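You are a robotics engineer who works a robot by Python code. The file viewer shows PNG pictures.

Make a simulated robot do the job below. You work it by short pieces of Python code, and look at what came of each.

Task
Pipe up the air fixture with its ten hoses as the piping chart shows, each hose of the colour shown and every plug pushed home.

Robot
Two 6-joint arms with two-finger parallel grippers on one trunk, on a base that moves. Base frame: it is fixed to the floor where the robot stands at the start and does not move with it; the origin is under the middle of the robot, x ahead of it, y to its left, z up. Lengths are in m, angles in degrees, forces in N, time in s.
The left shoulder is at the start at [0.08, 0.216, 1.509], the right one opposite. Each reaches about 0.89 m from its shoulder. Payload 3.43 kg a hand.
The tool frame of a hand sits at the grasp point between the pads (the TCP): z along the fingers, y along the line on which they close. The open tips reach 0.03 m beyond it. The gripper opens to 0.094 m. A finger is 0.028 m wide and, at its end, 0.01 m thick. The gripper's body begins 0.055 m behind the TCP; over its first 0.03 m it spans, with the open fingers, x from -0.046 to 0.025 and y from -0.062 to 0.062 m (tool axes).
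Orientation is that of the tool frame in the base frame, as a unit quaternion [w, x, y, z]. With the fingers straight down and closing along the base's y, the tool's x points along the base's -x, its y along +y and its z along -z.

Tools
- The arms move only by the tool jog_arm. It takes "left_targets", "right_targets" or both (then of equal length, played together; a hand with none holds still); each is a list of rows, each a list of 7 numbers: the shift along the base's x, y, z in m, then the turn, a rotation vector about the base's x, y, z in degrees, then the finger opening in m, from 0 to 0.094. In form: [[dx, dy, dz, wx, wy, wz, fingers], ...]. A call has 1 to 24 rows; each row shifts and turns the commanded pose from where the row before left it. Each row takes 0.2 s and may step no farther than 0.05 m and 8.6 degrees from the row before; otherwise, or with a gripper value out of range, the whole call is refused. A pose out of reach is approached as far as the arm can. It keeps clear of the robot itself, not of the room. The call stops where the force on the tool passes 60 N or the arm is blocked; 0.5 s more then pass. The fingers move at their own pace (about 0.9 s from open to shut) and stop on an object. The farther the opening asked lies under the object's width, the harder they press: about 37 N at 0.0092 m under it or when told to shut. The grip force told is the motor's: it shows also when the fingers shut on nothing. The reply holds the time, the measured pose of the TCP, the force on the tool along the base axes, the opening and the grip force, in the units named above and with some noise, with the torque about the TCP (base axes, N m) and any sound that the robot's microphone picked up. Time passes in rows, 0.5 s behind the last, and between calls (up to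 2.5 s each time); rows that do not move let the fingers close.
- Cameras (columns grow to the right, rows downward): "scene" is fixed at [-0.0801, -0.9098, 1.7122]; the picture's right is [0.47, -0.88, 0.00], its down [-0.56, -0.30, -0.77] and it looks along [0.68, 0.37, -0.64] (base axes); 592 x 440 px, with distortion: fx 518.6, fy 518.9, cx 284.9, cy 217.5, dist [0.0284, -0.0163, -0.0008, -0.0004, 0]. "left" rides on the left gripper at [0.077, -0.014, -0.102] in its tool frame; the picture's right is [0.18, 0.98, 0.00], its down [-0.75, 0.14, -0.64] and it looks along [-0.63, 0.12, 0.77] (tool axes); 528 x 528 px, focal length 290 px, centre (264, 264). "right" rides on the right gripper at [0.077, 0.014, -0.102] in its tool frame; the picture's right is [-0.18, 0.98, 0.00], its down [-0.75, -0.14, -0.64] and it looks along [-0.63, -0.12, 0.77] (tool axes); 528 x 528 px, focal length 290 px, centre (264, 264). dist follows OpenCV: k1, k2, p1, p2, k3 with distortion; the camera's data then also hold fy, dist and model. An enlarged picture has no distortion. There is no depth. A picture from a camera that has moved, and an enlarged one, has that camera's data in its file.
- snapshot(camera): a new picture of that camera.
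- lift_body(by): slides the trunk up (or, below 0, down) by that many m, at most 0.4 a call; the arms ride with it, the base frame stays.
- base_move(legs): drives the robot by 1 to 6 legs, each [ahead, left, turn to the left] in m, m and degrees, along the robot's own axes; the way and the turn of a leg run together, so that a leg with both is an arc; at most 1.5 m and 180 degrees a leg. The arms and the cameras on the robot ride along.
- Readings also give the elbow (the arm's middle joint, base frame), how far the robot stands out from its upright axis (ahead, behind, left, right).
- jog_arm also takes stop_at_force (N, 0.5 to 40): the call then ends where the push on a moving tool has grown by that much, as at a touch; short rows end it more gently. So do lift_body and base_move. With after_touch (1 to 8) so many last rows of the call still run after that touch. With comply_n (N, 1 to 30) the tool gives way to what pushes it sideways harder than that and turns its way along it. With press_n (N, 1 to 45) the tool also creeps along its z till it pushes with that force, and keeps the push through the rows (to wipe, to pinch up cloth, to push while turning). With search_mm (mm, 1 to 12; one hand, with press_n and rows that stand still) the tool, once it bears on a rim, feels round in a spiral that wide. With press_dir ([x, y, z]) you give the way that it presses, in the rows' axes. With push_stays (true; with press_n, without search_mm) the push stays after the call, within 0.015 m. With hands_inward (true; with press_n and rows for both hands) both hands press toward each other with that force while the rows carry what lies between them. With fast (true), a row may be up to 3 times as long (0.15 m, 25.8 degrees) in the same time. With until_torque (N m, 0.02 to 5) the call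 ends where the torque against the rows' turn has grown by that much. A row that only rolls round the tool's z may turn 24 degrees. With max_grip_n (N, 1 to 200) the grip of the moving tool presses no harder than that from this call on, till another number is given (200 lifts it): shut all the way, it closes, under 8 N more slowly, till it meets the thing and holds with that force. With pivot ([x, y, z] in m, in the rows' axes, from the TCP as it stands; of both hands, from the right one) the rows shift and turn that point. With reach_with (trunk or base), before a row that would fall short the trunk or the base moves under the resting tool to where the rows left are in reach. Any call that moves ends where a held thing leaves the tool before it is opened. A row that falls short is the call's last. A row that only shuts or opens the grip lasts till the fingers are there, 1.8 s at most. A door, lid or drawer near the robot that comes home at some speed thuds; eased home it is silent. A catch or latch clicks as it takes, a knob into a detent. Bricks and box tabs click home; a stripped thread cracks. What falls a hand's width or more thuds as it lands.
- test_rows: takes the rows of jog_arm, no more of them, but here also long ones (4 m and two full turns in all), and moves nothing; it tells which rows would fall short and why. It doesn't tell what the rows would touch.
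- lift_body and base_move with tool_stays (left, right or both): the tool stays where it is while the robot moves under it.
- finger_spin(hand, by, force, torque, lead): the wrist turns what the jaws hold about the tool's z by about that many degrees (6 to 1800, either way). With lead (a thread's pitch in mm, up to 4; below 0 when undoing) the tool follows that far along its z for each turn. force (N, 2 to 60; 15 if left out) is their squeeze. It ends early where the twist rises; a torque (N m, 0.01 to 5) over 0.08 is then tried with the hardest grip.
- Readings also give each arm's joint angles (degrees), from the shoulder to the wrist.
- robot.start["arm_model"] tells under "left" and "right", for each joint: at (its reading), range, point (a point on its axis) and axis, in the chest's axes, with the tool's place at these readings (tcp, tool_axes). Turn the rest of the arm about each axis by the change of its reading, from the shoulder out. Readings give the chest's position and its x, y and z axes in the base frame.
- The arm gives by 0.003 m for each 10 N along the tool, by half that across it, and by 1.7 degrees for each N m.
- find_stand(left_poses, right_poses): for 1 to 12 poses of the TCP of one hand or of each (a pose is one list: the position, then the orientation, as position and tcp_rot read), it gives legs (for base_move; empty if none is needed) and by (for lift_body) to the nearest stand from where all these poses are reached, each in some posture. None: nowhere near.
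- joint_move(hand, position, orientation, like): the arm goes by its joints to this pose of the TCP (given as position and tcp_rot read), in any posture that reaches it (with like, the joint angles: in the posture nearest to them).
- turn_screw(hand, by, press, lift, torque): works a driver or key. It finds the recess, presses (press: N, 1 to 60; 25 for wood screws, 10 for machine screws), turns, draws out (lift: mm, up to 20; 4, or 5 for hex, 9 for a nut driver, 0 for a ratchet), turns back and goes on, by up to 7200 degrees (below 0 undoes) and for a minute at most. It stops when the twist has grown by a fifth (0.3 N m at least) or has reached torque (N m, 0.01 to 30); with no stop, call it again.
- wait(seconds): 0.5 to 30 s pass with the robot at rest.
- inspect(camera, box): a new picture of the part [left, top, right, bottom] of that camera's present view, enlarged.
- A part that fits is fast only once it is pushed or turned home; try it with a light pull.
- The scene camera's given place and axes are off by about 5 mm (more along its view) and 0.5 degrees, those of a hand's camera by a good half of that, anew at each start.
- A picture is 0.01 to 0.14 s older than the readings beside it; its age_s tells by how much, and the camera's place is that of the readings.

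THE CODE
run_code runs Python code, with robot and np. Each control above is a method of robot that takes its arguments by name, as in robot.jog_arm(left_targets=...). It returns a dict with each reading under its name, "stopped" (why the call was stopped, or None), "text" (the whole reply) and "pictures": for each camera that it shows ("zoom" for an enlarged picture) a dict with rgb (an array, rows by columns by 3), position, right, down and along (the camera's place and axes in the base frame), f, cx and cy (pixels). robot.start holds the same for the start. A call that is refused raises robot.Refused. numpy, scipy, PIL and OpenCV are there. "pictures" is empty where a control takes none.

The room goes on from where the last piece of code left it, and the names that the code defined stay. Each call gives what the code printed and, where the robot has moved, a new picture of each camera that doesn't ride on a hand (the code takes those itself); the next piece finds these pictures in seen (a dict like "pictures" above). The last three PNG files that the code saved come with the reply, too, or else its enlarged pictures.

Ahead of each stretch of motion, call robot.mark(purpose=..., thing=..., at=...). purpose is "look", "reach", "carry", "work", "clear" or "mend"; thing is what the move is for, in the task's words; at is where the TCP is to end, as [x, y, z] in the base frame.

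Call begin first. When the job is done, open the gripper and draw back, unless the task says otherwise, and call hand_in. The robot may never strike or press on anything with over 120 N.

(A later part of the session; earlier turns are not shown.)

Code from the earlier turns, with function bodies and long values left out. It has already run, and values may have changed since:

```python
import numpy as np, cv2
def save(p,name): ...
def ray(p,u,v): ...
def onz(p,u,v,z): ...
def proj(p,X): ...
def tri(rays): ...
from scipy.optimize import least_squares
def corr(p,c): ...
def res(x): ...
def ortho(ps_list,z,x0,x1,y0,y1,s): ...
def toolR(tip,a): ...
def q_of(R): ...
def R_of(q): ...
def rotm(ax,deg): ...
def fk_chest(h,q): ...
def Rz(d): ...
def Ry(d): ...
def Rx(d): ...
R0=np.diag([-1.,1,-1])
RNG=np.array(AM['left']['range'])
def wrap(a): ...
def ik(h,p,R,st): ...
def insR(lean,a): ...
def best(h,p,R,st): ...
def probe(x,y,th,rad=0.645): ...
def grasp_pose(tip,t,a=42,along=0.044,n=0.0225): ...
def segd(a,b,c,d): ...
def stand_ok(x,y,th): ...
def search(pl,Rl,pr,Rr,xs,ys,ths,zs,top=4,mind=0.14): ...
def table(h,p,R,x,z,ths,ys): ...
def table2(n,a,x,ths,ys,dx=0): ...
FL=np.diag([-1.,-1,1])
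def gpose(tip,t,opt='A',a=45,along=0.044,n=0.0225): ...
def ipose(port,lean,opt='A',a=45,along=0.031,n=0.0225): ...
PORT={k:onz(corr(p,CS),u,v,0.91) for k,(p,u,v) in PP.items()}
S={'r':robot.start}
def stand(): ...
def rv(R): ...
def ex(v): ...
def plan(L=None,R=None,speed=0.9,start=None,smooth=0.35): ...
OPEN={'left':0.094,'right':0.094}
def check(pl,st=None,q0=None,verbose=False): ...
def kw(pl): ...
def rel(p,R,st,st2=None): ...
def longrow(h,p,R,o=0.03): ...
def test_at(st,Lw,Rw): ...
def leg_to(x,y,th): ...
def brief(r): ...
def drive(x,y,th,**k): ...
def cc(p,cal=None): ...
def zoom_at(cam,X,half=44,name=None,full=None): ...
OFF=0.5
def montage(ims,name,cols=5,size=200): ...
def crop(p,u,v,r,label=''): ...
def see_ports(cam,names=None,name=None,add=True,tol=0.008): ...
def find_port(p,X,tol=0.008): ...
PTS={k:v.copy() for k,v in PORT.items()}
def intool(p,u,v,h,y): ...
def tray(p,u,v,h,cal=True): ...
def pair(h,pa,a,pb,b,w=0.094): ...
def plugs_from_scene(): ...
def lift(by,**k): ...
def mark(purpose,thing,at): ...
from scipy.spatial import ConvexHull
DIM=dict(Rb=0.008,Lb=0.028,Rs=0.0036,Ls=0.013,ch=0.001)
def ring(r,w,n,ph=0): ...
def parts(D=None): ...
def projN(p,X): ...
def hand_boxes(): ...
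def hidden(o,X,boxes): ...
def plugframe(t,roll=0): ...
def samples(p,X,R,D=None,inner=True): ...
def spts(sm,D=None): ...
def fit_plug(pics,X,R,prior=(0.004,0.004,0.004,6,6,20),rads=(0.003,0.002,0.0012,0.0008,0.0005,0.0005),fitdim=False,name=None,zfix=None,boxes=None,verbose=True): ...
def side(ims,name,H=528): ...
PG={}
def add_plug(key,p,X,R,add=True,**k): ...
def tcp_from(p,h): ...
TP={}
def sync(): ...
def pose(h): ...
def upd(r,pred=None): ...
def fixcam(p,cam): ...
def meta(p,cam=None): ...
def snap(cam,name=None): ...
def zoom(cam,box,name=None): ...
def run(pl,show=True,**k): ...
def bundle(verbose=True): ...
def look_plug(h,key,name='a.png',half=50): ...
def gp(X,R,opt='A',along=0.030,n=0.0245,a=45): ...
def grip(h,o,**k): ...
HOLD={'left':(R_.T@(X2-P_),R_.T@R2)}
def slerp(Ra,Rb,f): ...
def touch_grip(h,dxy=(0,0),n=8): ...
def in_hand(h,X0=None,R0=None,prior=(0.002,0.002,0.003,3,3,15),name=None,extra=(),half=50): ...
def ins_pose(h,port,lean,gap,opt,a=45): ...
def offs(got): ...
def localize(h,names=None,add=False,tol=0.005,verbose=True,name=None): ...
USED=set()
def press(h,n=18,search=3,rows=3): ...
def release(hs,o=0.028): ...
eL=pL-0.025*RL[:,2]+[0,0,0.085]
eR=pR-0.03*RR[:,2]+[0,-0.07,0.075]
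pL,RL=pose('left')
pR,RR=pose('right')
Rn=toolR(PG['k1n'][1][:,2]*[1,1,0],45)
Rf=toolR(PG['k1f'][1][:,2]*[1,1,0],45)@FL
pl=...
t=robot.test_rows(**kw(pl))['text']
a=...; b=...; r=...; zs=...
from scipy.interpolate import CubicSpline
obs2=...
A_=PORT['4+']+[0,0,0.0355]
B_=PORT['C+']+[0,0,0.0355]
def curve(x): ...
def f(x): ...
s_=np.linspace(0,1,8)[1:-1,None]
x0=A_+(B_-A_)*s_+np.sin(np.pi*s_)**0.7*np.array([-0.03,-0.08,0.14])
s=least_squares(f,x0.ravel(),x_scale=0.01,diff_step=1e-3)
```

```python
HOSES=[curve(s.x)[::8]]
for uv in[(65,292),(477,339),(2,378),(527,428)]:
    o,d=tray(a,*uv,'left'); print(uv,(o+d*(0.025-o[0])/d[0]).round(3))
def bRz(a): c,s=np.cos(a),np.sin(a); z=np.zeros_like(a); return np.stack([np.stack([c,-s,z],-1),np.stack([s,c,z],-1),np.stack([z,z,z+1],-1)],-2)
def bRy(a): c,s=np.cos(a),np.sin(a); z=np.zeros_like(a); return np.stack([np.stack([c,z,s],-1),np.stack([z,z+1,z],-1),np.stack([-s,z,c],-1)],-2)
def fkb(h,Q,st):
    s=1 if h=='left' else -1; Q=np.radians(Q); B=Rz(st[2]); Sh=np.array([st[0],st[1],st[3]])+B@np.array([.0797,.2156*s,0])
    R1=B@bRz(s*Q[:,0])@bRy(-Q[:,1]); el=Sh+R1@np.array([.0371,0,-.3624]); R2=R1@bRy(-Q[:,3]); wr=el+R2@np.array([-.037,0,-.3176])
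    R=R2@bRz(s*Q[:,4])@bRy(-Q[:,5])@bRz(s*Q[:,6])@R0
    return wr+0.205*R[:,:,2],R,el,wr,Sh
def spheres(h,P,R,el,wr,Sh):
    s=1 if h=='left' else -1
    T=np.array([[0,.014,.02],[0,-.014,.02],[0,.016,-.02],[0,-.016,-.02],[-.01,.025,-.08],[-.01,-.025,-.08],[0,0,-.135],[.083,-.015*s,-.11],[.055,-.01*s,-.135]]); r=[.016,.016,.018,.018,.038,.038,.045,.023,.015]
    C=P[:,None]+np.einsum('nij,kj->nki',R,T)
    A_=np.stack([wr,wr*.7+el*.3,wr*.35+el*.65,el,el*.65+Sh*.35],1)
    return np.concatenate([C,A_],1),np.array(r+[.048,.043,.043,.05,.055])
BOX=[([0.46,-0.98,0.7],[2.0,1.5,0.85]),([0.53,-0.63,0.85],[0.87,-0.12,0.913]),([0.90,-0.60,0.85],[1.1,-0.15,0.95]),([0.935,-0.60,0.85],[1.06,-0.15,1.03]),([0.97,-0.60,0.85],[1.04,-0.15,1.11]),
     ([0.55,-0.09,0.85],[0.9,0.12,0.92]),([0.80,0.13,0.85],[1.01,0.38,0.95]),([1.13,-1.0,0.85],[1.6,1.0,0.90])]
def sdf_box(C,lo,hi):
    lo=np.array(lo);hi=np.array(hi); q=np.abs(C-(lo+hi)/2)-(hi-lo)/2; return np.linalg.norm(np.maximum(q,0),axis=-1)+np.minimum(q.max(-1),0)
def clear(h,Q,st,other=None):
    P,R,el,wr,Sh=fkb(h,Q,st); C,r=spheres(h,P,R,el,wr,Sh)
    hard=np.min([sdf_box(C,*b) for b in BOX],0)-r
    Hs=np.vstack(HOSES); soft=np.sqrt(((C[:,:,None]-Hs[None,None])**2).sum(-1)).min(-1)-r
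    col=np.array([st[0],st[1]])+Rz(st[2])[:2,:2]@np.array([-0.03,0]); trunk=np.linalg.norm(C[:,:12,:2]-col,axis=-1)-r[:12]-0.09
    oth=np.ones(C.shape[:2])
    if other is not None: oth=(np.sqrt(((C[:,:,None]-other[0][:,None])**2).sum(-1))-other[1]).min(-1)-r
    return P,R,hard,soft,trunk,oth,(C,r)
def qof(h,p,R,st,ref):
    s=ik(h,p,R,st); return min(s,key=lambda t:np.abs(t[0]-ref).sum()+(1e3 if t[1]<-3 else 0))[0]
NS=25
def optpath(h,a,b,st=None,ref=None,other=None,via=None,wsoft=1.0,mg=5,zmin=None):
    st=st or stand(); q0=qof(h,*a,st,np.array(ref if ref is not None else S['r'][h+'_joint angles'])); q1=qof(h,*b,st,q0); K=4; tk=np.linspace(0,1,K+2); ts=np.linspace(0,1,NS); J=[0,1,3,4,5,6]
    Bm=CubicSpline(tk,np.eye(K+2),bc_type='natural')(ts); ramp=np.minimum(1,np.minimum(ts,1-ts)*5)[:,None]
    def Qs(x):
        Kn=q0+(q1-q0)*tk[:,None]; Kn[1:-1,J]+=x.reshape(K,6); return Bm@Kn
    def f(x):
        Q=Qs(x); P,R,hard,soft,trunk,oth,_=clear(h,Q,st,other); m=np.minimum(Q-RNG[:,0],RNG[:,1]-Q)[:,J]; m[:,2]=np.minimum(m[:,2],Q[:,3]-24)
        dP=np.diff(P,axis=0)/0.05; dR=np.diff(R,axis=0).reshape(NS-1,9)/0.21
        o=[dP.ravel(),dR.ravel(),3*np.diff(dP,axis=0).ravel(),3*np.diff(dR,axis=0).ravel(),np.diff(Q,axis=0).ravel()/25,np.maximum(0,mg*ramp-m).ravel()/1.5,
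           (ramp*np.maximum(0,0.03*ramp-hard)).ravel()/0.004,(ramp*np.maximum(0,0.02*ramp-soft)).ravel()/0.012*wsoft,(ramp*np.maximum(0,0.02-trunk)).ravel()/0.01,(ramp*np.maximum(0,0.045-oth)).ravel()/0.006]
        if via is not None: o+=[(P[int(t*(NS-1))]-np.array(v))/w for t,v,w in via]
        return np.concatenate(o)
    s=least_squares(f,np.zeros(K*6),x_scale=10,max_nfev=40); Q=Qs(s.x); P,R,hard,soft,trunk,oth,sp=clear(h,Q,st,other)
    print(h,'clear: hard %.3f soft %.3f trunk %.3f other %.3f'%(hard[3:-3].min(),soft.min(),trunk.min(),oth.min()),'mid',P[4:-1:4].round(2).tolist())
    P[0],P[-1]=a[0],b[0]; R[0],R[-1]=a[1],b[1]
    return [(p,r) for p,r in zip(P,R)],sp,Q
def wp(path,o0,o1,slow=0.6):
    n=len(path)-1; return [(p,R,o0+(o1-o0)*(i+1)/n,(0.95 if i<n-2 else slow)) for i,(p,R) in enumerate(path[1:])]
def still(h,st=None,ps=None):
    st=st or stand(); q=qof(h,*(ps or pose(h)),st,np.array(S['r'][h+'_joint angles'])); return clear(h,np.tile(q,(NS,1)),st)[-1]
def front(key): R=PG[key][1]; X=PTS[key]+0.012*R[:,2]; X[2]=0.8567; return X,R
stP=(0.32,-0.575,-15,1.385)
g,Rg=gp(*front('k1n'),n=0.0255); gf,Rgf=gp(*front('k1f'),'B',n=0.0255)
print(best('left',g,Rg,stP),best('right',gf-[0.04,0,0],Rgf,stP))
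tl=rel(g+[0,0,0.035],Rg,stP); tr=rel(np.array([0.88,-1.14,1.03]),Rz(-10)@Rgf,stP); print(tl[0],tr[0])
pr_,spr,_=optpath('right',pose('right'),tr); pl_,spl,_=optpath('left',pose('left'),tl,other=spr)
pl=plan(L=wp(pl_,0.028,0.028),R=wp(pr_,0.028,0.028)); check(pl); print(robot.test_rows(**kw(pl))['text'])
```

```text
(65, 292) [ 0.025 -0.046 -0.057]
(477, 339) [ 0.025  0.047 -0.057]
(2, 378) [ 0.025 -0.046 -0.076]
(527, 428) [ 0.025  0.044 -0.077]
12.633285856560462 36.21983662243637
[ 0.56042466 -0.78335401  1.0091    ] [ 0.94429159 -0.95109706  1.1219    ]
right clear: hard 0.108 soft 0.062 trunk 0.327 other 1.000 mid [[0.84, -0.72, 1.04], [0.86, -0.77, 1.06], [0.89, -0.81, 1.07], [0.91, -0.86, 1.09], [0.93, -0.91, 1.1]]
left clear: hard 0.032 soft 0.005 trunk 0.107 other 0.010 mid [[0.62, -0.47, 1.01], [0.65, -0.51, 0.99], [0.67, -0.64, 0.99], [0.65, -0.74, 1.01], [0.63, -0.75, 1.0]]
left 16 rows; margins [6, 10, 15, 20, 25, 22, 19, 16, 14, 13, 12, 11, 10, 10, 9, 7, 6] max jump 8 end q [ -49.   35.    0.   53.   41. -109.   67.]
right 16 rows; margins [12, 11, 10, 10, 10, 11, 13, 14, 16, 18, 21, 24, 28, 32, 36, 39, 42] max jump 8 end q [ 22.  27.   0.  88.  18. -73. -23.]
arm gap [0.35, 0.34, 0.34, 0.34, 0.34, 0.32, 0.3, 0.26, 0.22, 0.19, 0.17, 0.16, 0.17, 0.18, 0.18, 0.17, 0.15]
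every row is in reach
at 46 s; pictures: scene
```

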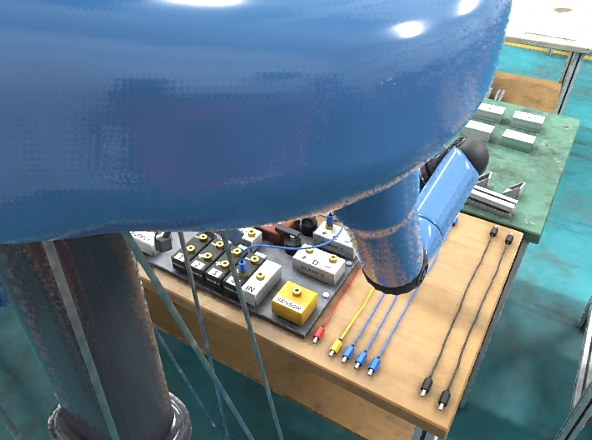

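```python
def hull(H): return ConvexHull(np.vstack([H[::3],H[::3]*[1,1,0]+[0,0,0.86]])).equations
HULLS=[hull(H) for H in HOSES]
def clear(h,Q,st,other=None):
    P,R,el,wr,Sh=fkb(h,Q,st); C,r=spheres(h,P,R,el,wr,Sh)
    hard=np.min([sdf_box(C,*b) for b in BOX],0)-r
    soft=np.min([(C@E[:,:3].T+E[:,3]).max(-1) for E in HULLS],0)-r
    col=np.array([st[0],st[1]])+Rz(st[2])[:2,:2]@np.array([-0.03,0]); trunk=np.linalg.norm(C[:,:12,:2]-col,axis=-1)-r[:12]-0.09
    oth=np.ones(C.shape[:2])
    if other is not None: oth=(np.sqrt(((C[:,:,None]-other[0][:,None])**2).sum(-1))-other[1]).min(-1)-r
    return P,R,hard,soft,trunk,oth,(C,r)
tr=rel(np.array([0.76,-1.2,1.0]),Rz(-35)@Rgf,stP); print(tl[0],tr[0])
pr_,spr,_=optpath('right',pose('right'),tr); pl_,spl,_=optpath('left',pose('left'),tl,other=spr,via=[(0.45,[0.53,-0.6,1.03],0.05)])
pl=plan(L=wp(pl_,0.028,0.028),R=wp(pr_,0.028,0.028)); check(pl); print(robot.test_rows(**kw(pl))['text'])
print(np.round([p for p,R,o in pl['left'][1]],3))
```

```text
[ 0.56042466 -0.78335401  1.0091    ] [ 0.84396306 -1.04017111  1.0919    ]
right clear: hard 0.115 soft 0.062 trunk 0.325 other 1.000 mid [[0.83, -0.73, 1.04], [0.83, -0.8, 1.04], [0.84, -0.86, 1.05], [0.84, -0.92, 1.06], [0.84, -0.98, 1.08]]
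left clear: hard 0.061 soft 0.009 trunk 0.095 other 0.037 mid [[0.54, -0.49, 1.03], [0.53, -0.56, 1.02], [0.53, -0.63, 1.02], [0.54, -0.69, 1.0], [0.55, -0.74, 1.0]]
left 14 rows; margins [6, 6, 7, 10, 13, 14, 10, 7, 6, 5, 5, 5, 5, 6, 6] max jump 11 end q [ -49.   35.    0.   53.   41. -109.   67.]
right 14 rows; margins [12, 10, 9, 8, 8, 9, 11, 13, 16, 20, 25, 30, 36, 40, 45] max jump 7 end q [ 30.  15.   0. 100.   6. -70.  -7.]
arm gap [0.35, 0.36, 0.34, 0.31, 0.29, 0.26, 0.23, 0.21, 0.19, 0.18, 0.18, 0.17, 0.17, 0.17, 0.17]
every row is in reach
[[ 0.564 -0.429  1.04 ]
 [ 0.553 -0.455  1.036]
 [ 0.542 -0.482  1.032]
 [ 0.535 -0.511  1.029]
 [ 0.532 -0.542  1.026]
 [ 0.532 -0.575  1.023]
 [ 0.533 -0.607  1.019]
 [ 0.535 -0.637  1.014]
 [ 0.538 -0.664  1.008]
 [ 0.542 -0.69   1.004]
 [ 0.547 -0.713  1.001]
 [ 0.552 -0.736  1.   ]
 [ 0.556 -0.755  1.001]
 [ 0.559 -0.771  1.005]
 [ 0.56  -0.783  1.009]]
at 46 s; pictures: scene
```

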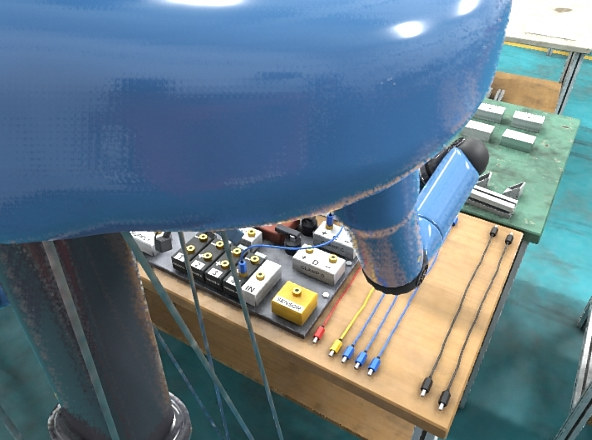

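```python
mark('reach','black hose',g)
r=run(pl,show=False)
if not r['stopped']:
    drive(*stP[:3]); lift(stP[3]-stand()[3])
    def look_plug(h,X,R,name='a.png',half=50,prior=(0.005,0.004,0.005,0.5,5,3),rads=(0.005,0.003,0.002,0.0012,0.0008,0.0005)):
        p=zoom_at(h,X-0.012*R[:,2],half=half)
        return fit_plug([p],X,R,prior=prior,zfix=0.8567,name=name,rads=rads)
    X,R=look_plug('left',*front('k1n')); print(pose('left')[0],g)
```

```text
t 52.1 stopped None stand [  0.32   -0.577 -14.981   1.477]
   left [0.5524, -0.8808, 1.0099] F [-0.1, 0.3, 0.7] T [0.03, 0.02, 0.01] w 0.0285 g 0.1
   right [0.7593, -1.2025, 1.0909] F [0.6, -0.7, -0.1] T [-0.01, 0.0, 0.02] w 0.0282 g 0.0
t 53.8 stopped None stand [  0.319  -0.575 -14.976   1.387]
   left [0.5515, -0.8801, 0.9176] F [-0.2, 0.4, 0.2] T [0.03, 0.02, 0.0] w 0.0285 g 0.1
   right [0.7591, -1.2026, 0.9994] F [0.0, -0.6, 0.0] T [0.0, -0.01, -0.01] w 0.0282 g 0.0
fit [ 0.5221 -0.8768  0.8567] axis [-0.999  0.045  0.005] shift(plug axes) [-0.2 -0.   0.7] [ 0.   0.1 -0.2] sd [0.03 0.05 0.1 ] [0.5 0.1 0.6] inl [(230, 0.86)] 
[ 0.5509795  -0.87982657  0.9175794 ] [ 0.552785  -0.8784242  0.8822   ]
at 54 s; pictures: scene, a.png
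```

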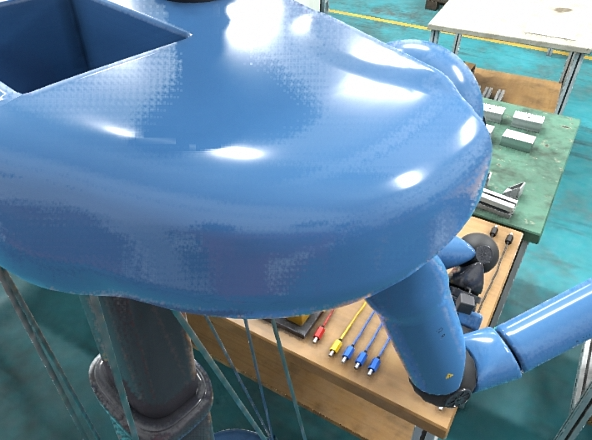

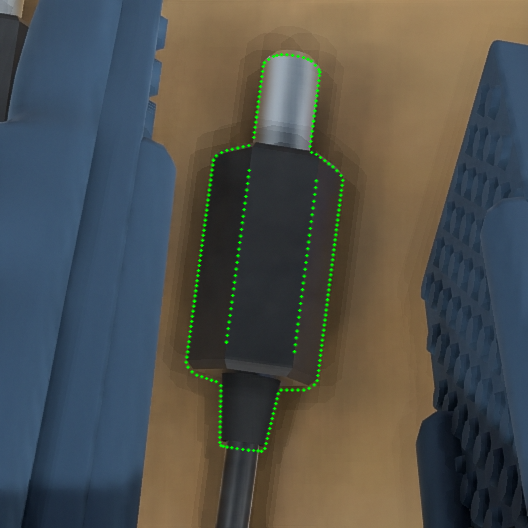

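```python
def pick(h,X,R,opt,o=0.026,side_=0.0,n=0.0256,a=45,name='a.png'):
    g,Rg=gp(X,R,opt,n=n,a=a); g=g+side_*Rg[:,1]*np.sign(Rg[1,1])
    pl=plan(**{h[0].upper():[(g+[0,0,0.018],Rg,o),(g,Rg,o,0.2)]},smooth=0.15)
    rows,P=pl[h]; rows.append([0,0,0,0,0,0,o]); rows.append([0,0,0,0,0,0,0.0]); r=run(pl)
    X0=X.copy(); X0+=((g-X)@Rg[:,1])*Rg[:,1]
    return in_hand(h,X0,R,prior=(0.002,0.0006,0.002,1.5,3,15) if opt=='A' else (0.002,0.001,0.001,2,3,15),name=name)
pick('left',X,R,'A');
```

```text
t 55.2 stopped None stand [  0.32   -0.576 -14.976   1.387]
   left [0.5531, -0.8777, 0.8817] F [-0.4, 1.2, 1.4] T [-0.01, 0.03, -0.05] w 0.0146 g 37.1
   right [0.7591, -1.2026, 0.9989] F [0.0, -0.2, -0.6] T [-0.01, 0.0, 0.02] w 0.0282 g 0.0
  > left joints allow a turn about the tool's z of: [230.0, -110.0]
   est left [ 0.5527 -0.8781  0.8822] err [ 0.6  0.1 -0.1] [-0.13 -0.1  -0.  ]
fit [ 0.5222 -0.8768  0.8567] axis [-0.999  0.042  0.007] shift(plug axes) [-0.  -0.  -0.1] [-0.1  0.2  0. ] sd [0.06 0.4  0.12] [1.  0.3 0.8] inl [(128, 0.91)] 
in tool left [ 0.0036 -0.      0.0396] axis [ 0.713 -0.003  0.701] u [-0. -1.  0.]
at 55 s; pictures: scene, a.png
```

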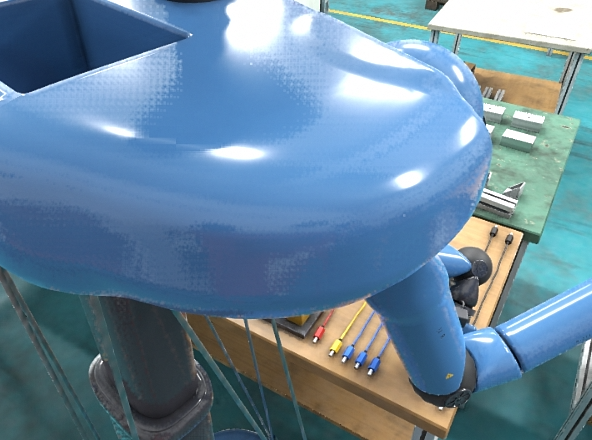

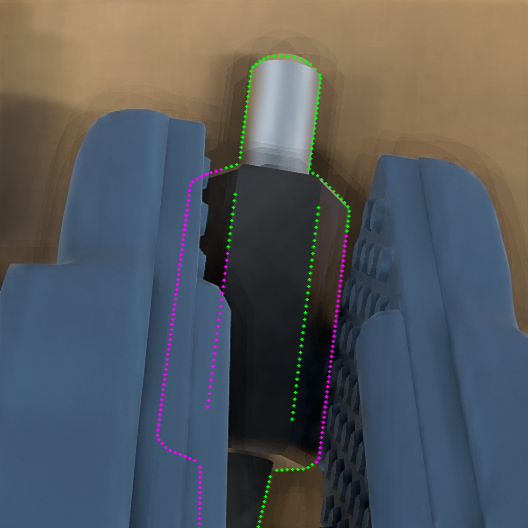

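```python
pL,RL=pose('left'); wL=(np.array([0.59,-0.715,0.965]),slerp(RL,insR(165,45),0.72)); tR=(gf+[-0.025,0,0.04],Rgf)
pl_,spl,_=optpath('left',(pL,RL),wL,via=[(0.2,pL+[0.005,0.01,0.03],0.005)]); pr_,spr,_=optpath('right',pose('right'),tR,other=spl)
pl=plan(L=wp(pl_,0,0),R=wp(pr_,0.028,0.028)); check(pl); t=robot.test_rows(**kw(pl))['text']; print(t)
print(np.round([np.r_[a[0],b[0]] for a,b in zip(pl['left'][1],pl['right'][1])],3))
```

```text
left clear: hard 0.023 soft 0.023 trunk 0.066 other 1.000 mid [[0.56, -0.87, 0.91], [0.56, -0.85, 0.92], [0.57, -0.82, 0.92], [0.58, -0.79, 0.93], [0.58, -0.75, 0.94]]
right clear: hard 0.052 soft 0.185 trunk 0.326 other 0.029 mid [[0.76, -1.21, 0.99], [0.79, -1.2, 0.98], [0.83, -1.16, 0.96], [0.9, -1.1, 0.95], [0.96, -1.02, 0.94]]
left 12 rows; margins [13, 8, 6, 5, 5, 5, 5, 5, 5, 5, 5, 5, 5] max jump 18 end q [ -62.   -2.    0.  124.  -18. -110.   57.]
right 12 rows; margins [45, 45, 45, 45, 46, 49, 51, 51, 48, 45, 43, 41, 40] max jump 9 end q [ -5.  29.   0.  64.   6. -48.  -9.]
arm gap [0.19, 0.19, 0.18, 0.18, 0.18, 0.17, 0.16, 0.16, 0.15, 0.15, 0.14, 0.14, 0.14]
left hand would fall short: row 8, 9, 10, 11 (row 8: the arm would meet the robot's body; short by 0.016 m and 4.0 degrees; no clear posture reaches the last pose from here; it does with the base -0.1 m ahead and 0.0 to the left; it does with the tool turned by [-14.0, 3.0, -5.0] degrees about the base axes; with reach_with the robot looks for a place from which the rows are in reach)
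right hand would fall short: row 11 (row 11: the arm would meet the other arm; short by 0.023 m and 1.0 degrees; the last pose is in reach with the trunk moved by -0.15 m; with reach_with the robot looks for a place from which the rows are in reach)
[[ 0.553 -0.878  0.882  0.76  -1.202  1.   ]
 [ 0.557 -0.87   0.902  0.765 -1.208  0.992]
 [ 0.56  -0.858  0.915  0.775 -1.207  0.985]
 [ 0.565 -0.843  0.92   0.795 -1.195  0.977]
 [ 0.569 -0.826  0.922  0.824 -1.171  0.968]
 [ 0.573 -0.809  0.925  0.856 -1.14   0.96 ]
 [ 0.577 -0.792  0.929  0.887 -1.106  0.952]
 [ 0.58  -0.776  0.935  0.917 -1.071  0.945]
 [ 0.583 -0.76   0.942  0.944 -1.033  0.939]
 [ 0.585 -0.745  0.948  0.966 -0.995  0.933]
 [ 0.587 -0.733  0.955  0.983 -0.959  0.928]
 [ 0.589 -0.724  0.96   0.995 -0.929  0.925]
 [ 0.59  -0.715  0.965  1.005 -0.9    0.922]]
at 55 s; pictures: scene
```

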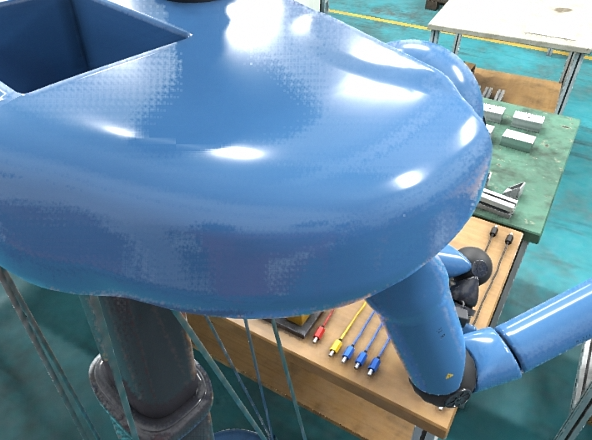

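```python
def wait_search(tR,farrear,RL,xs,ys,zs,leans,fr,top=8,span=(0.44,0.475)):
    spR=still('right',ps=tR); spR=(spR[0][:1],spR[1]); out=[]; st=stand(); ref=np.array(S['r']['left_joint angles'])
    for x in xs:
      for y in ys:
        for z in zs:
          for ln in leans:
            for f_ in fr:
                R=slerp(RL,insR(ln,45),f_); p=np.array([x,y,z]); s=ik('left',p,R,st)
                if not s or s[0][1]<5: continue
                rear=p+R@(HOLD['left'][0]-0.0355*HOLD['left'][1][:,2]); d=np.linalg.norm(rear-farrear)
                if not span[0]<d<span[1]: continue
                P,R_,hard,soft,trunk,oth,_=clear('left',s[0][0][None],st,spR)
                out.append((min(soft.min()+0.03,oth.min()-0.02,trunk.min()-0.05,hard.min()),p,ln,f_,R,soft.min(),oth.min(),trunk.min(),d,s[0][0]))
    out.sort(key=lambda t:-t[0])
    for o in out[:top]: print(round(o[0],3),o[1].round(3),o[2],o[3],'soft %.3f oth %.3f trunk %.3f span %.3f'%o[5:9],o[9].round())
    return out
Xf,Rf_=front('k1f')
out=wait_search(tR,Xf-0.0355*Rf_[:,2],RL,np.arange(0.58,0.7,0.02),np.arange(-0.76,-0.65,0.02),np.arange(0.95,1.06,0.02),(100,120,140,160),(0.6,0.75,0.9))
```

```text
0.065 [ 0.66 -0.7   1.05] 100 0.9 soft 0.035 oth 0.090 trunk 0.123 span 0.443 [ -30.   -4.    0.  137.   21. -100.  -17.]
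0.064 [ 0.64 -0.7   1.05] 100 0.9 soft 0.038 oth 0.091 trunk 0.114 span 0.459 [ -33.   -7.    0.  140.   19. -100.  -14.]
0.06 [ 0.62 -0.7   1.03] 100 0.75 soft 0.031 oth 0.080 trunk 0.111 span 0.463 [ -38.   -3.    0.  136.   16. -110.    2.]
0.056 [ 0.64 -0.7   1.03] 120 0.75 soft 0.034 oth 0.076 trunk 0.107 span 0.443 [ -42.   -2.    0.  136.    4. -109.   14.]
0.056 [ 0.64 -0.7   1.03] 100 0.9 soft 0.026 oth 0.098 trunk 0.112 span 0.451 [-33.  -9.   0. 137.  19. -95. -16.]
0.056 [ 0.62 -0.7   1.03] 100 0.9 soft 0.027 oth 0.090 trunk 0.106 span 0.468 [-37. -11.   0. 139.  17. -94. -13.]
0.055 [ 0.64 -0.72  1.03] 100 0.9 soft 0.025 oth 0.079 trunk 0.112 span 0.444 [-36.  -6.   0. 135.  18. -95. -14.]
0.054 [ 0.64 -0.72  1.05] 100 0.9 soft 0.044 oth 0.074 trunk 0.114 span 0.452 [-36.  -4.   0. 137.  18. -99. -12.]
at 55 s; pictures: none, as the robot has not moved
```

```python
wL=(np.array([0.645,-0.705,1.01]),slerp(RL,insR(105,45),0.85))
pl_,spl,_=optpath('left',(pL,RL),wL,via=[(0.2,pL+[0.012,0.01,0.03],0.005)]); pr_,spr,_=optpath('right',pose('right'),tR,other=spl)
pl=plan(L=wp(pl_,0,0),R=wp(pr_,0.028,0.028)); check(pl); t=robot.test_rows(**kw(pl))['text']; print(t)
if 'every row' in t:
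    mark('reach','black hose',gf); r=run(pl)
    a=snap('left'); b=snap('right'); side([a['rgb'],b['rgb']],'a.png')
```

```text
left clear: hard 0.021 soft 0.008 trunk 0.111 other 1.000 mid [[0.56, -0.87, 0.91], [0.58, -0.85, 0.93], [0.59, -0.83, 0.94], [0.61, -0.79, 0.96], [0.63, -0.75, 0.99]]
right clear: hard 0.053 soft 0.185 trunk 0.325 other 0.045 mid [[0.79, -1.17, 0.99], [0.83, -1.14, 0.98], [0.87, -1.1, 0.97], [0.92, -1.04, 0.95], [0.96, -0.97, 0.94]]
left 13 rows; margins [13, 9, 7, 6, 5, 5, 5, 6, 7, 9, 11, 14, 16, 13] max jump 11 end q [-36.  -8.   0. 134.  14. -95.  -7.]
right 13 rows; margins [45, 46, 46, 47, 48, 48, 50, 52, 54, 56, 52, 48, 43, 40] max jump 4 end q [ -5.  29.   0.  64.   6. -48.  -9.]
arm gap [0.19, 0.18, 0.17, 0.16, 0.15, 0.15, 0.15, 0.15, 0.15, 0.16, 0.16, 0.17, 0.17, 0.17]
every row is in reach
t 58.6 stopped None stand [  0.32   -0.576 -14.976   1.386]
   left [0.6456, -0.7054, 1.0105] F [-0.1, 0.2, -0.1] T [0.02, -0.01, -0.01] w 0.0146 g 36.8
   right [1.0046, -0.9012, 0.9221] F [0.3, -0.1, 0.5] T [0.01, 0.0, 0.0] w 0.0282 g 0.0
  > left joints allow a turn about the tool's z of: [160.0, -180.0]
  > right joints allow a turn about the tool's z of: [180.0, -160.0]
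   est left [ 0.6454 -0.7052  1.0099] err [ 0.4 -0.2 -0.1] [ 0.06 -0.06 -0.04]
   est right [ 1.0051 -0.9005  0.922 ] err [-0.  -0.1 -0.2] [ 0.14 -0.02  0.07]
at 59 s; pictures: scene, a.png
```

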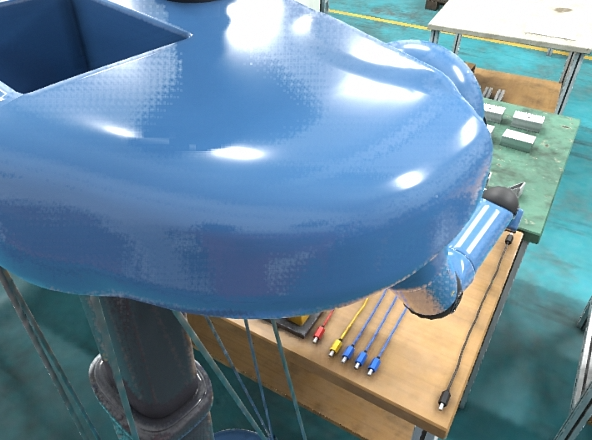

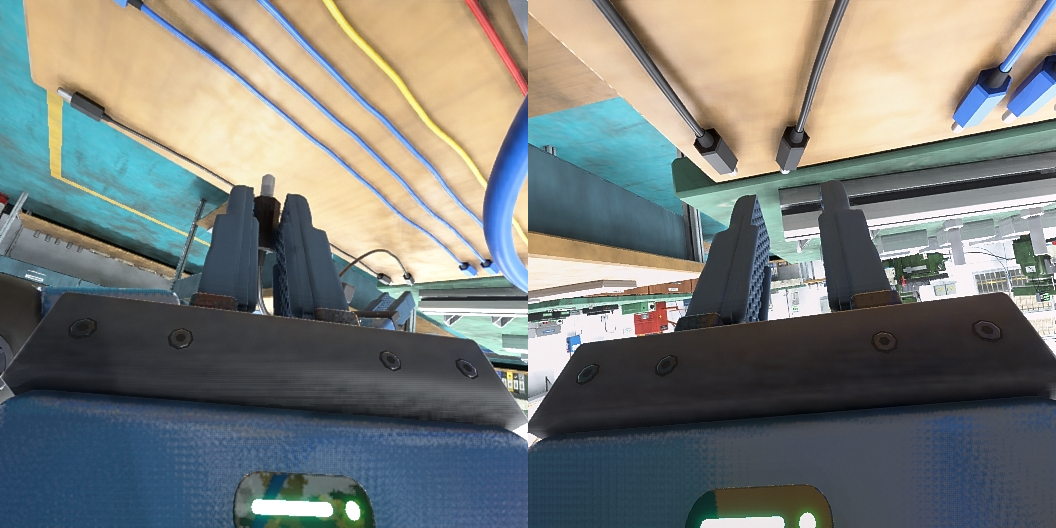

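```python
import io,contextlib
def score(p,X,R):
    c=cc(p); sm=[s for s in samples(c,X,R,inner=False)]; W=spts(sm)@R.T+X; uv=projN(c,W); N=np.array([s[4] for s in sm]); ok=~hidden(c['position'],W,p['boxes'])
    im=cv2.GaussianBlur(p['rgb'].astype(np.float32),(0,0),1.0); G=uv[:,None]+N[:,None]*np.array([-2,2])[None,:,None]-OFF
    v=cv2.remap(im,G[...,0].astype(np.float32),G[...,1].astype(np.float32),cv2.INTER_LINEAR,borderMode=cv2.BORDER_REPLICATE)
    return np.minimum(np.linalg.norm(v[:,1]-v[:,0],axis=1),40)[ok].mean()
def find_plug(h,uv,yaws,name='a.png',half=55,z=0.8567):
    f=snap(h); C=onz(cc(f),*uv,z); p=zoom_at(h,C,half=half,full=f); res=[]
    for y in yaws:
        t=np.array([np.cos(np.radians(y)),np.sin(np.radians(y)),0]); X,R=fit_plug([p],C+0.0137*t,plugframe(t),prior=(0.005,0.004,0.006,1,8,4),zfix=z,rads=(0.004,0.003,0.002,0.0012,0.0008),verbose=False); res.append((score(p,X,R),X,R))
    res.sort(key=lambda t:-t[0]); print([(round(float(r[0]),1),round(float(np.degrees(np.arctan2(r[2][1,2],r[2][0,2]))),1)) for r in res])
    return fit_plug([p],res[0][1],res[0][2],prior=(0.003,0.003,0.004,3,4,8),zfix=z,rads=(0.001,0.0006,0.0005),name=name)
X,R=find_plug('right',(264,148),(-5,-12,-20))
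g,Rg=gp(X,R,'B'); print(g,best('right',g,Rg,stand()),PTS['k2f'])
```

```text
[(36.3, -20.7), (36.2, -20.7), (36.2, -20.7)]
fit [ 1.0624 -0.9054  0.8567] axis [ 0.935 -0.354  0.002] shift(plug axes) [-0.  0.  0.] [-0.  -0.   0.1] sd [0.07 0.05 0.21] [0.3 0.2 0.6] inl [(139, 0.98)] 
[ 1.03433323 -0.89472694  0.88120552] 14.902267045761779 [ 1.03599051 -0.94002366  0.85652432]
at 59 s; pictures: a.png
```

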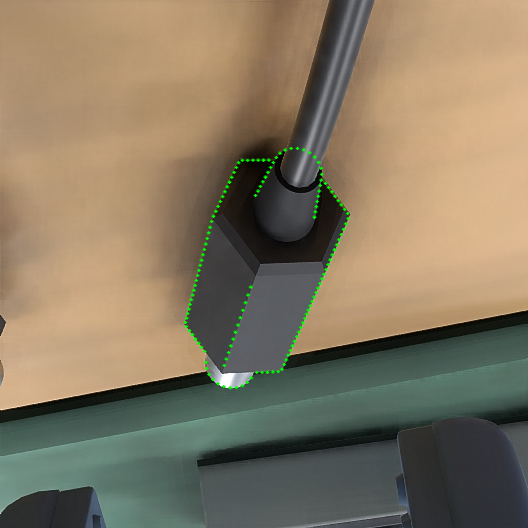

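```python
def pick2(h,X,R,opt,o=0.026,side_=0.0,n=0.0256,a=45,name='a.png',hi=0.02,along=0.030):
    g,Rg=gp(X,R,opt,n=n,a=a,along=along); g=g+side_*Rg[:,1]*np.sign(Rg[1,1])
    pl=plan(**{h[0].upper():[(g+[0,0,hi],Rg,o),(g,Rg,o,0.22)]},smooth=0.15); t=robot.test_rows(**kw(pl))['text']
    if 'every row' not in t: print(t); return
    r=run(pl)
    if r['stopped']: return
    p=zoom_at(h,X-0.012*R[:,2],half=55); X2,R2=fit_plug([p],X,R,prior=(0.003,0.001,0.002,1,5,5),name=name)
    d=R.T@(X2-X); ang=np.degrees(np.arccos(np.clip(R2[:,2]@R[:,2],-1,1))); S['last']=(X2,R2)
    if abs(d[0])>0.003 or abs(d[2])>0.003 or ang>6 or abs(r[h+'_contact_force'][2])>5: print('MOVED',d,ang); return
    grip(h,0.0); X0=X2+((pose(h)[0]-X2)@Rg[:,1])*Rg[:,1]
    return in_hand(h,X0,R,prior=(0.002,0.0006,0.002,1.5,3,15) if opt=='A' else (0.002,0.001,0.001,2,3,15),name=name)
pick2('right',X,R,'B');
```

```text
t 60.2 stopped None stand [  0.32   -0.575 -14.976   1.386]
   left [0.6457, -0.7051, 1.0105] F [0.7, -0.7, -0.7] T [0.0, -0.01, -0.02] w 0.0146 g 37.2
   right [1.0339, -0.8925, 0.8811] F [-0.7, -0.1, 0.6] T [0.01, 0.01, -0.01] w 0.0264 g 0.0
  > right joints allow a turn about the tool's z of: [140.0, -200.0]
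   est right [ 1.0342 -0.8938  0.8817] err [-0.1  1.  -0.6] [-0.04  0.01  0.16]
fit [ 1.0619 -0.9056  0.8574] axis [ 0.933 -0.359 -0.001] shift(plug axes) [-0.4  0.7 -0.4] [ 0.2 -0.3 -0.8] sd [0.08 0.14 0.64] [0.4 0.2 0.6] inl [(143, 0.89)] 
t 61.0 stopped None stand [  0.32   -0.576 -14.976   1.386]
   left [0.6457, -0.7052, 1.0105] F [-0.1, -0.5, -0.3] T [0.03, 0.02, 0.01] w 0.0146 g 36.7
   right [1.0337, -0.8941, 0.8824] F [0.3, 0.6, 0.3] T [-0.01, 0.0, -0.03] w 0.0145 g 36.9
  > right joints allow a turn about the tool's z of: [140.0, -200.0]
fit [ 1.0623 -0.9042  0.8569] axis [ 0.938 -0.346  0.004] shift(plug axes) [ 0.1 -0.5 -0.1] [-0.1  0.5 -1.7] sd [0.14 0.2  0.84] [0.5 0.3 0.8] inl [(92, 0.78)] 
in tool right [-0.0037  0.      0.0388] axis [-0.71   0.005  0.704] u [0.02 1.   0.01]
at 61 s; pictures: scene, a.png
```

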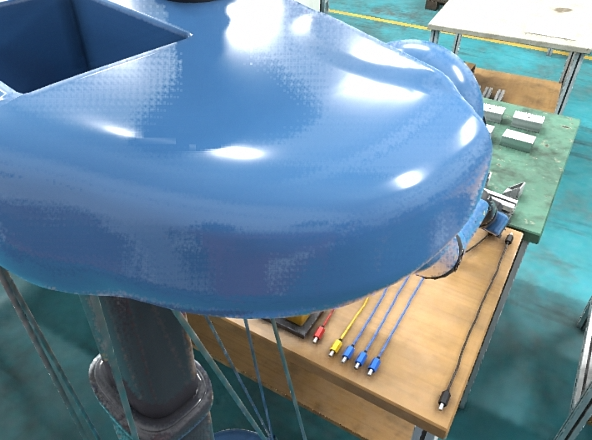

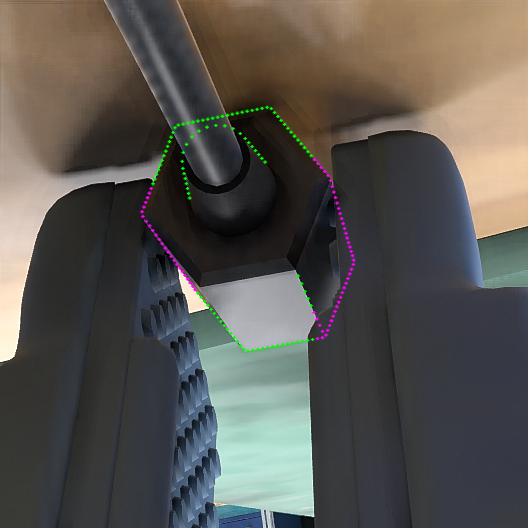

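```python
hL=ins_pose('left','4-',115,0.02,'A'); hR=ins_pose('right','C-',-90,0.025,'B'); print(hL[0],hR[0])
mark('carry','black hose',hR[0])
lift(0.11); drive(0.26,-0.565,-4)
pL,RL=pose('left'); pR,RR=pose('right')
pl=plan(L=[(np.array([0.615,-0.53,1.105]),slerp(RL,hL[1],0.5),0),(hL[0]+[0,0,0.09],hL[1],0),(hL[0],hL[1],0,0.7)],
        R=[(np.array([0.89,-0.75,1.01]),slerp(RR,hR[1],0.6),0),(hR[0]+[0.005,-0.04,0.02],slerp(RR,hR[1],0.95),0),(hR[0],hR[1],0,0.7)])
check(pl); t=robot.test_rows(**kw(pl))['text']; print(t)
```

```text
[ 0.61688151 -0.42956515  0.97514887] [ 0.81256752 -0.63439102  0.97982235]
t 62.9 stopped None stand [  0.32   -0.576 -14.976   1.493]
   left [0.6465, -0.7058, 1.1197] F [0.2, -0.7, -0.3] T [-0.02, 0.02, -0.02] w 0.0146 g 36.8
   right [1.0349, -0.8938, 0.991] F [0.0, -0.4, 0.6] T [0.01, 0.03, -0.02] w 0.0144 g 37.4
t 64.9 stopped None stand [ 0.256 -0.563 -3.974  1.495]
   left [0.6027, -0.6275, 1.1212] F [-0.7, 0.0, -0.7] T [-0.02, 0.0, 0.01] w 0.0146 g 37.4
   right [1.0182, -0.7397, 0.9936] F [-0.7, 0.3, 0.1] T [0.04, 0.02, 0.0] w 0.0144 g 37.4
left 17 rows; margins [13, 12, 12, 11, 11, 10, 10, 10, 9, 10, 10, 11, 12, 14, 17, 21, 26, 31] max jump 7 end q [ 19. -23.   0. 114.  45. -84. -82.]
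right 17 rows; margins [14, 20, 25, 29, 32, 34, 36, 35, 31, 27, 25, 23, 22, 21, 21, 23, 25, 27] max jump 8 end q [ -4.  23.   0.  64.  45. -88.  88.]
arm gap [0.16, 0.16, 0.17, 0.19, 0.2, 0.22, 0.23, 0.25, 0.27, 0.28, 0.3, 0.32, 0.34, 0.33, 0.32, 0.31, 0.3, 0.28]
every row is in reach
at 65 s; pictures: scene
```

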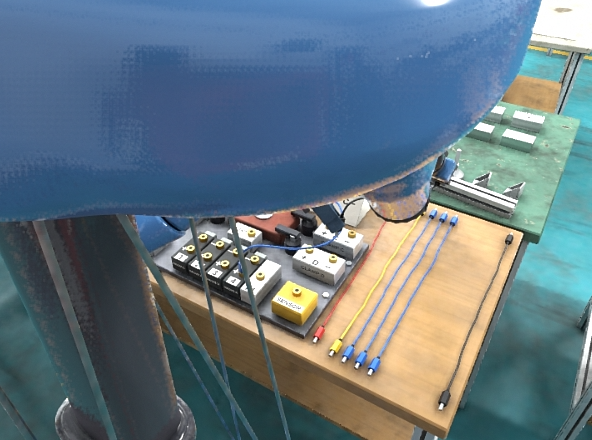

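```python
r=run(pl)
def both(name='a.png'):
    a=snap('left'); b=snap('right'); side([a['rgb'],b['rgb']],name); return a,b
def remeasure(h,opt):
    localize(h,add=True); return in_hand(h,prior=(0.002,0.0004,0.002,1,2,15) if opt=='A' else (0.002,0.002,0.0005,1.5,2,15))
both()
remeasure('left','A'); v_=S['vis']; remeasure('right','B'); side(v_+S['vis'],'b.png')
zs=zoom('scene',[200,170,380,305],'c.png')
```

```text
t 69.7 stopped None stand [ 0.26  -0.565 -3.991  1.494]
   left [0.6195, -0.4293, 0.9765] F [0.0, -1.0, 0.8] T [-0.01, 0.02, 0.02] w 0.0146 g 38.2
   right [0.8119, -0.6341, 0.9797] F [-0.5, -0.3, -0.1] T [-0.02, 0.0, 0.0] w 0.0144 g 37.1
  > left joints allow a turn about the tool's z of: [90.0, -250.0]
  > right joints allow a turn about the tool's z of: [80.0, -260.0]
   est left [ 0.6178 -0.4295  0.9755] err [0.9 0.1 0.3] [0.1  0.09 0.02]
   est right [ 0.8129 -0.6341  0.98  ] err [0.3 0.3 0.1] [ 0.1  -0.07 -0.11]
localize left [ 0.1 -0.7  0. ] [0.05 0.   0.05] {'3-': 0.6, '4-': 0.3, 'SEAT': 0.4, 'SENSOR': 0.4}
fit [ 0.6287 -0.4534  0.9451] axis [-0.007  0.007 -1.   ] shift(plug axes) [ 0.1 -0.  -0. ] [-0.4  0.2  0.2] sd [0.05 0.33 0.11] [0.8 0.2 0.8] inl [(126, 0.86)] 
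in tool left [ 0.0036 -0.0001  0.0396] axis [ 0.718 -0.006  0.696] u [-0. -1. -0.]
localize right [-0.9 -0.1  0.2] [0.02 0.04 0.03] {'3-': 0.1, '4-': 0.2, 'D+': 0.1, 'D-': 0.1}
fit [ 0.8119 -0.6093  0.9503] axis [ 0.003 -0.001 -1.   ] shift(plug axes) [ 0.1  0.1 -0. ] [-0.2  0.1 -0.3] sd [0.11 0.13 0.47] [0.3 0.2 0.7] inl [(87, 0.89)] 
in tool right [-0.0038  0.0001  0.0387] axis [-0.712  0.007  0.702] u [0.02 1.   0.01]
at 71 s; pictures: scene, a.png, b.png, c.png
```

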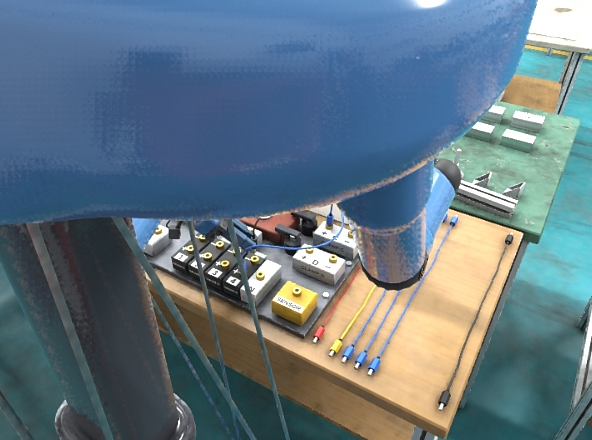

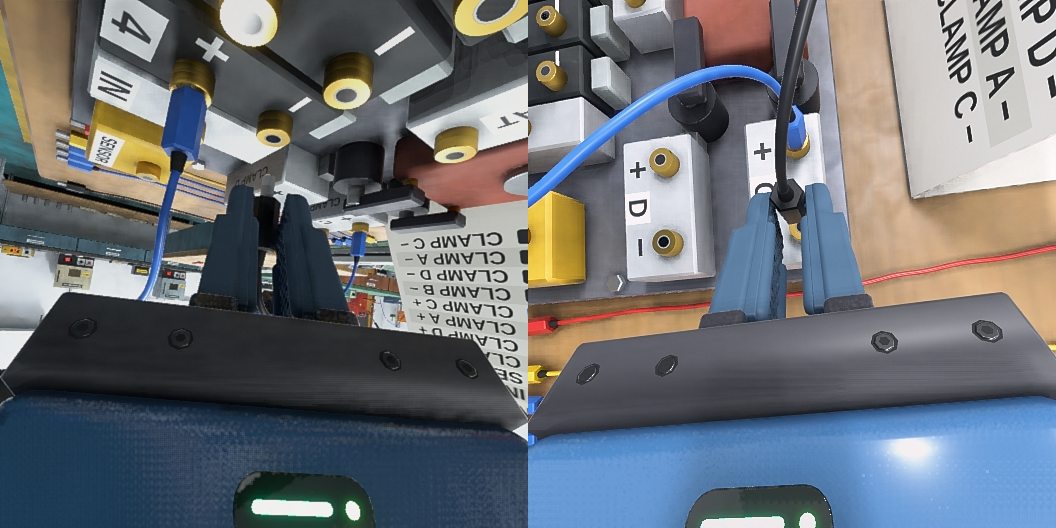

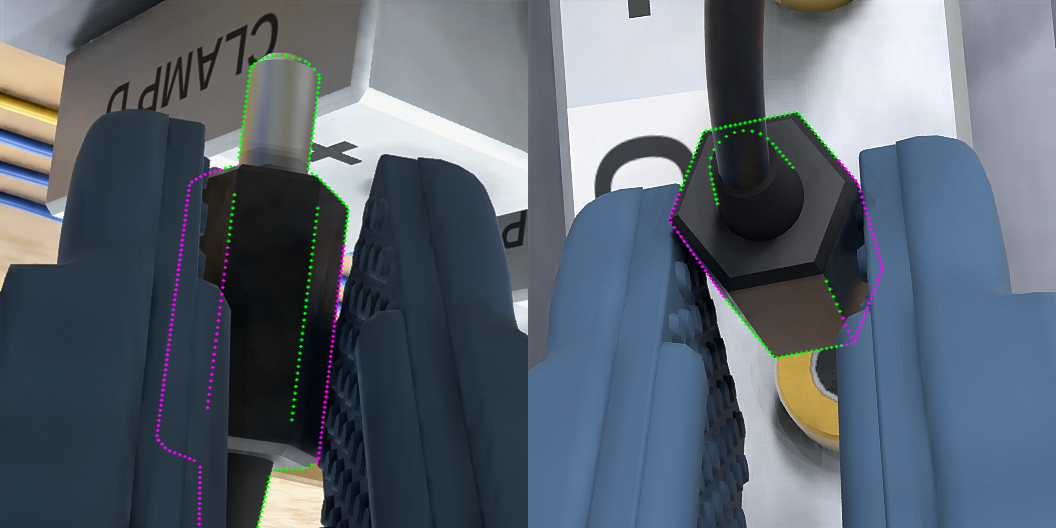

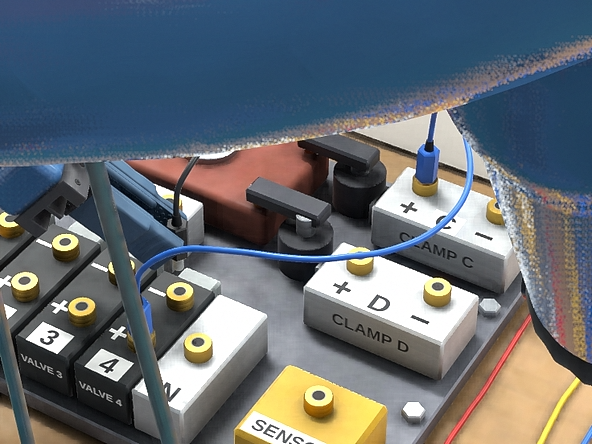

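```python
def tip_err(h,port):
    P_,R_=pose(h); return P_+R_@(HOLD[h][0]+HOLD[h][1][:,2]*DIM['Ls'])-PORT[port]
def lower(spec):
    w={}
    for h,(port,lean,opt) in spec.items():
        p,R=ins_pose(h,port,lean,0.002,opt); w[h[0].upper()]=[(p+[0,0,0.009],R,0),(p,R,0,0.22)]
    return run(plan(**w,smooth=0.15))
def seat(h,port,thing,n=30,rows=8):
    localize(h,names=[k for k in PORT if k not in USED and k!=port]); e=tip_err(h,port); print('tip err',(e*1e3).round(1))
    if np.hypot(*e[:2])>0.003: print('too far off'); return
    mark('work',thing,pose(h)[0]-e-[0,0,DIM['Ls']])
    if np.hypot(*e[:2])>0.0005:
        p,R=pose(h); run(plan(**{h[0].upper():[(p-[e[0],e[1],max(0,e[2]-0.0008)],R,0)]}),show=False)
    r=press(h,n=n,search=0,rows=rows); ok='snap' in r['text']
    print('front-port',((tip_err(h,port)+[0,0,DIM['Ls']])*1e3).round(1),'SNAP' if ok else 'no snap')
    if ok: USED.add(port)
    return ok
mark('carry','black hose',ins_pose('left','4-',115,0.002,'A')[0])
lower({'left':('4-',115,'A'),'right':('C-',-90,'B')})
seat('left','4-','black hose plug into valve 4-')
p=zoom_at('left',PORT['4-']+[0,0,0.01],half=50,name='a.png')
```

```text
t 71.5 stopped None stand [ 0.26  -0.565 -3.991  1.494]
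   left [0.6167, -0.4284, 0.9564] F [0.2, 0.3, 0.1] T [0.04, 0.01, 0.0] w 0.0146 g 37.1
   right [0.8138, -0.634, 0.9554] F [-0.1, -0.3, -0.5] T [-0.01, 0.03, -0.02] w 0.0144 g 37.2
  > left joints allow a turn about the tool's z of: [80.0, -250.0]
  > right joints allow a turn about the tool's z of: [80.0, -250.0]
   est left [ 0.6169 -0.4291  0.9568] err [ 0.1  0.2 -0.2] [-0.02  0.11  0.01]
   est right [ 0.8129 -0.6342  0.9565] err [ 0.4  0.2 -0.2] [-0.05 -0.12 -0.06]
localize left [ 0.6 -0.9 -0.1] [0.01 0.03 0.04] {'2-': 0.5, 'SEAT': 0.6}
tip err [ 0.7 -0.7  1.7]
t 74.3 stopped None stand [ 0.257 -0.565 -3.991  1.495]
   left [0.6171, -0.4287, 0.9413] F [-1.2, -2.1, 29.5] T [-0.69, -0.19, -0.04] w 0.0146 g 37.6
   right [0.8118, -0.6346, 0.9569] F [-0.8, -0.5, -0.3] T [-0.02, 0.0, 0.01] w 0.0144 g 37.4
  > left joints allow a turn about the tool's z of: [80.0, -260.0]
  > heard: snap
front-port [ 0.1 -0.2 -1.6] SNAP
at 74 s; pictures: scene, a.png
```

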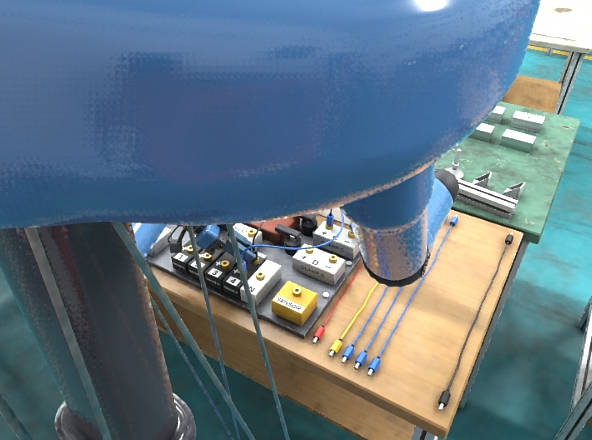

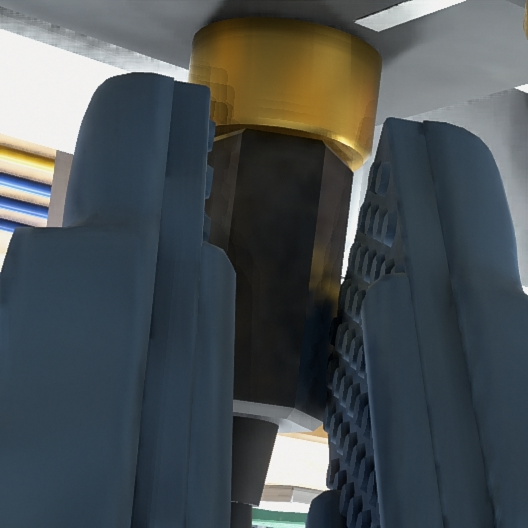

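```python
def let_go(h,thing,o=0.027):
    F=np.array(S['r'][h+'_contact_force']); R=pose(h)[1]; Ft=R.T@F; d=R@(Ft*np.array([0.00015,0.00015,0.0003]))
    mark('clear',thing,pose(h)[0]); oth='left' if h=='right' else 'right'
    r=upd(robot.jog_arm(**{h+'_targets':[[float(v) for v in d]+[0,0,0,0.0],[0,0,0,0,0,0,o]]}),{oth:pose(oth)+(2.,)}); OPEN[h]=o; brief(r)
let_go('left','black hose')
if seat('right','C-','black hose plug into clamp C-'):
    let_go('right','black hose')
a,b=both()
```

```text
t 75.6 stopped None stand [ 0.259 -0.564 -3.991  1.494]
   left [0.6162, -0.4268, 0.9362] F [-0.3, 0.9, -0.2] T [0.03, 0.01, 0.0] w 0.0275 g 0.1
   right [0.8121, -0.6352, 0.9562] F [0.7, 0.9, 0.3] T [-0.03, -0.02, 0.0] w 0.0144 g 37.6
  > left joints allow a turn about the tool's z of: [80.0, -260.0]
localize right [-0.5 -0.7  0.1] [-0.    0.01  0.01] {'D+': 0.1, 'D-': 0.2}
tip err [-0.1 -0.6  1.8]
t 78.1 stopped None stand [ 0.255 -0.565 -3.991  1.495]
   left [0.6119, -0.4259, 0.9378] F [-0.4, 0.2, -0.7] T [-0.01, 0.01, 0.0] w 0.0275 g 0.1
   right [0.8126, -0.634, 0.9405] F [-4.1, -1.9, 31.0] T [0.63, 0.1, 0.12] w 0.0145 g 37.0
  > right joints allow a turn about the tool's z of: [90.0, -250.0]
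  > heard: snap
front-port [ 1.   1.6 -0.9] SNAP
t 79.5 stopped None stand [ 0.26  -0.565 -3.991  1.493]
   left [0.615, -0.4259, 0.9367] F [0.4, 0.0, 0.4] T [0.0, 0.03, -0.01] w 0.0275 g 0.0
   right [0.8114, -0.6372, 0.9343] F [-0.3, 0.2, -0.2] T [0.03, -0.03, 0.02] w 0.0273 g 0.1
  > right joints allow a turn about the tool's z of: [90.0, -250.0]
at 80 s; pictures: scene, a.png
```

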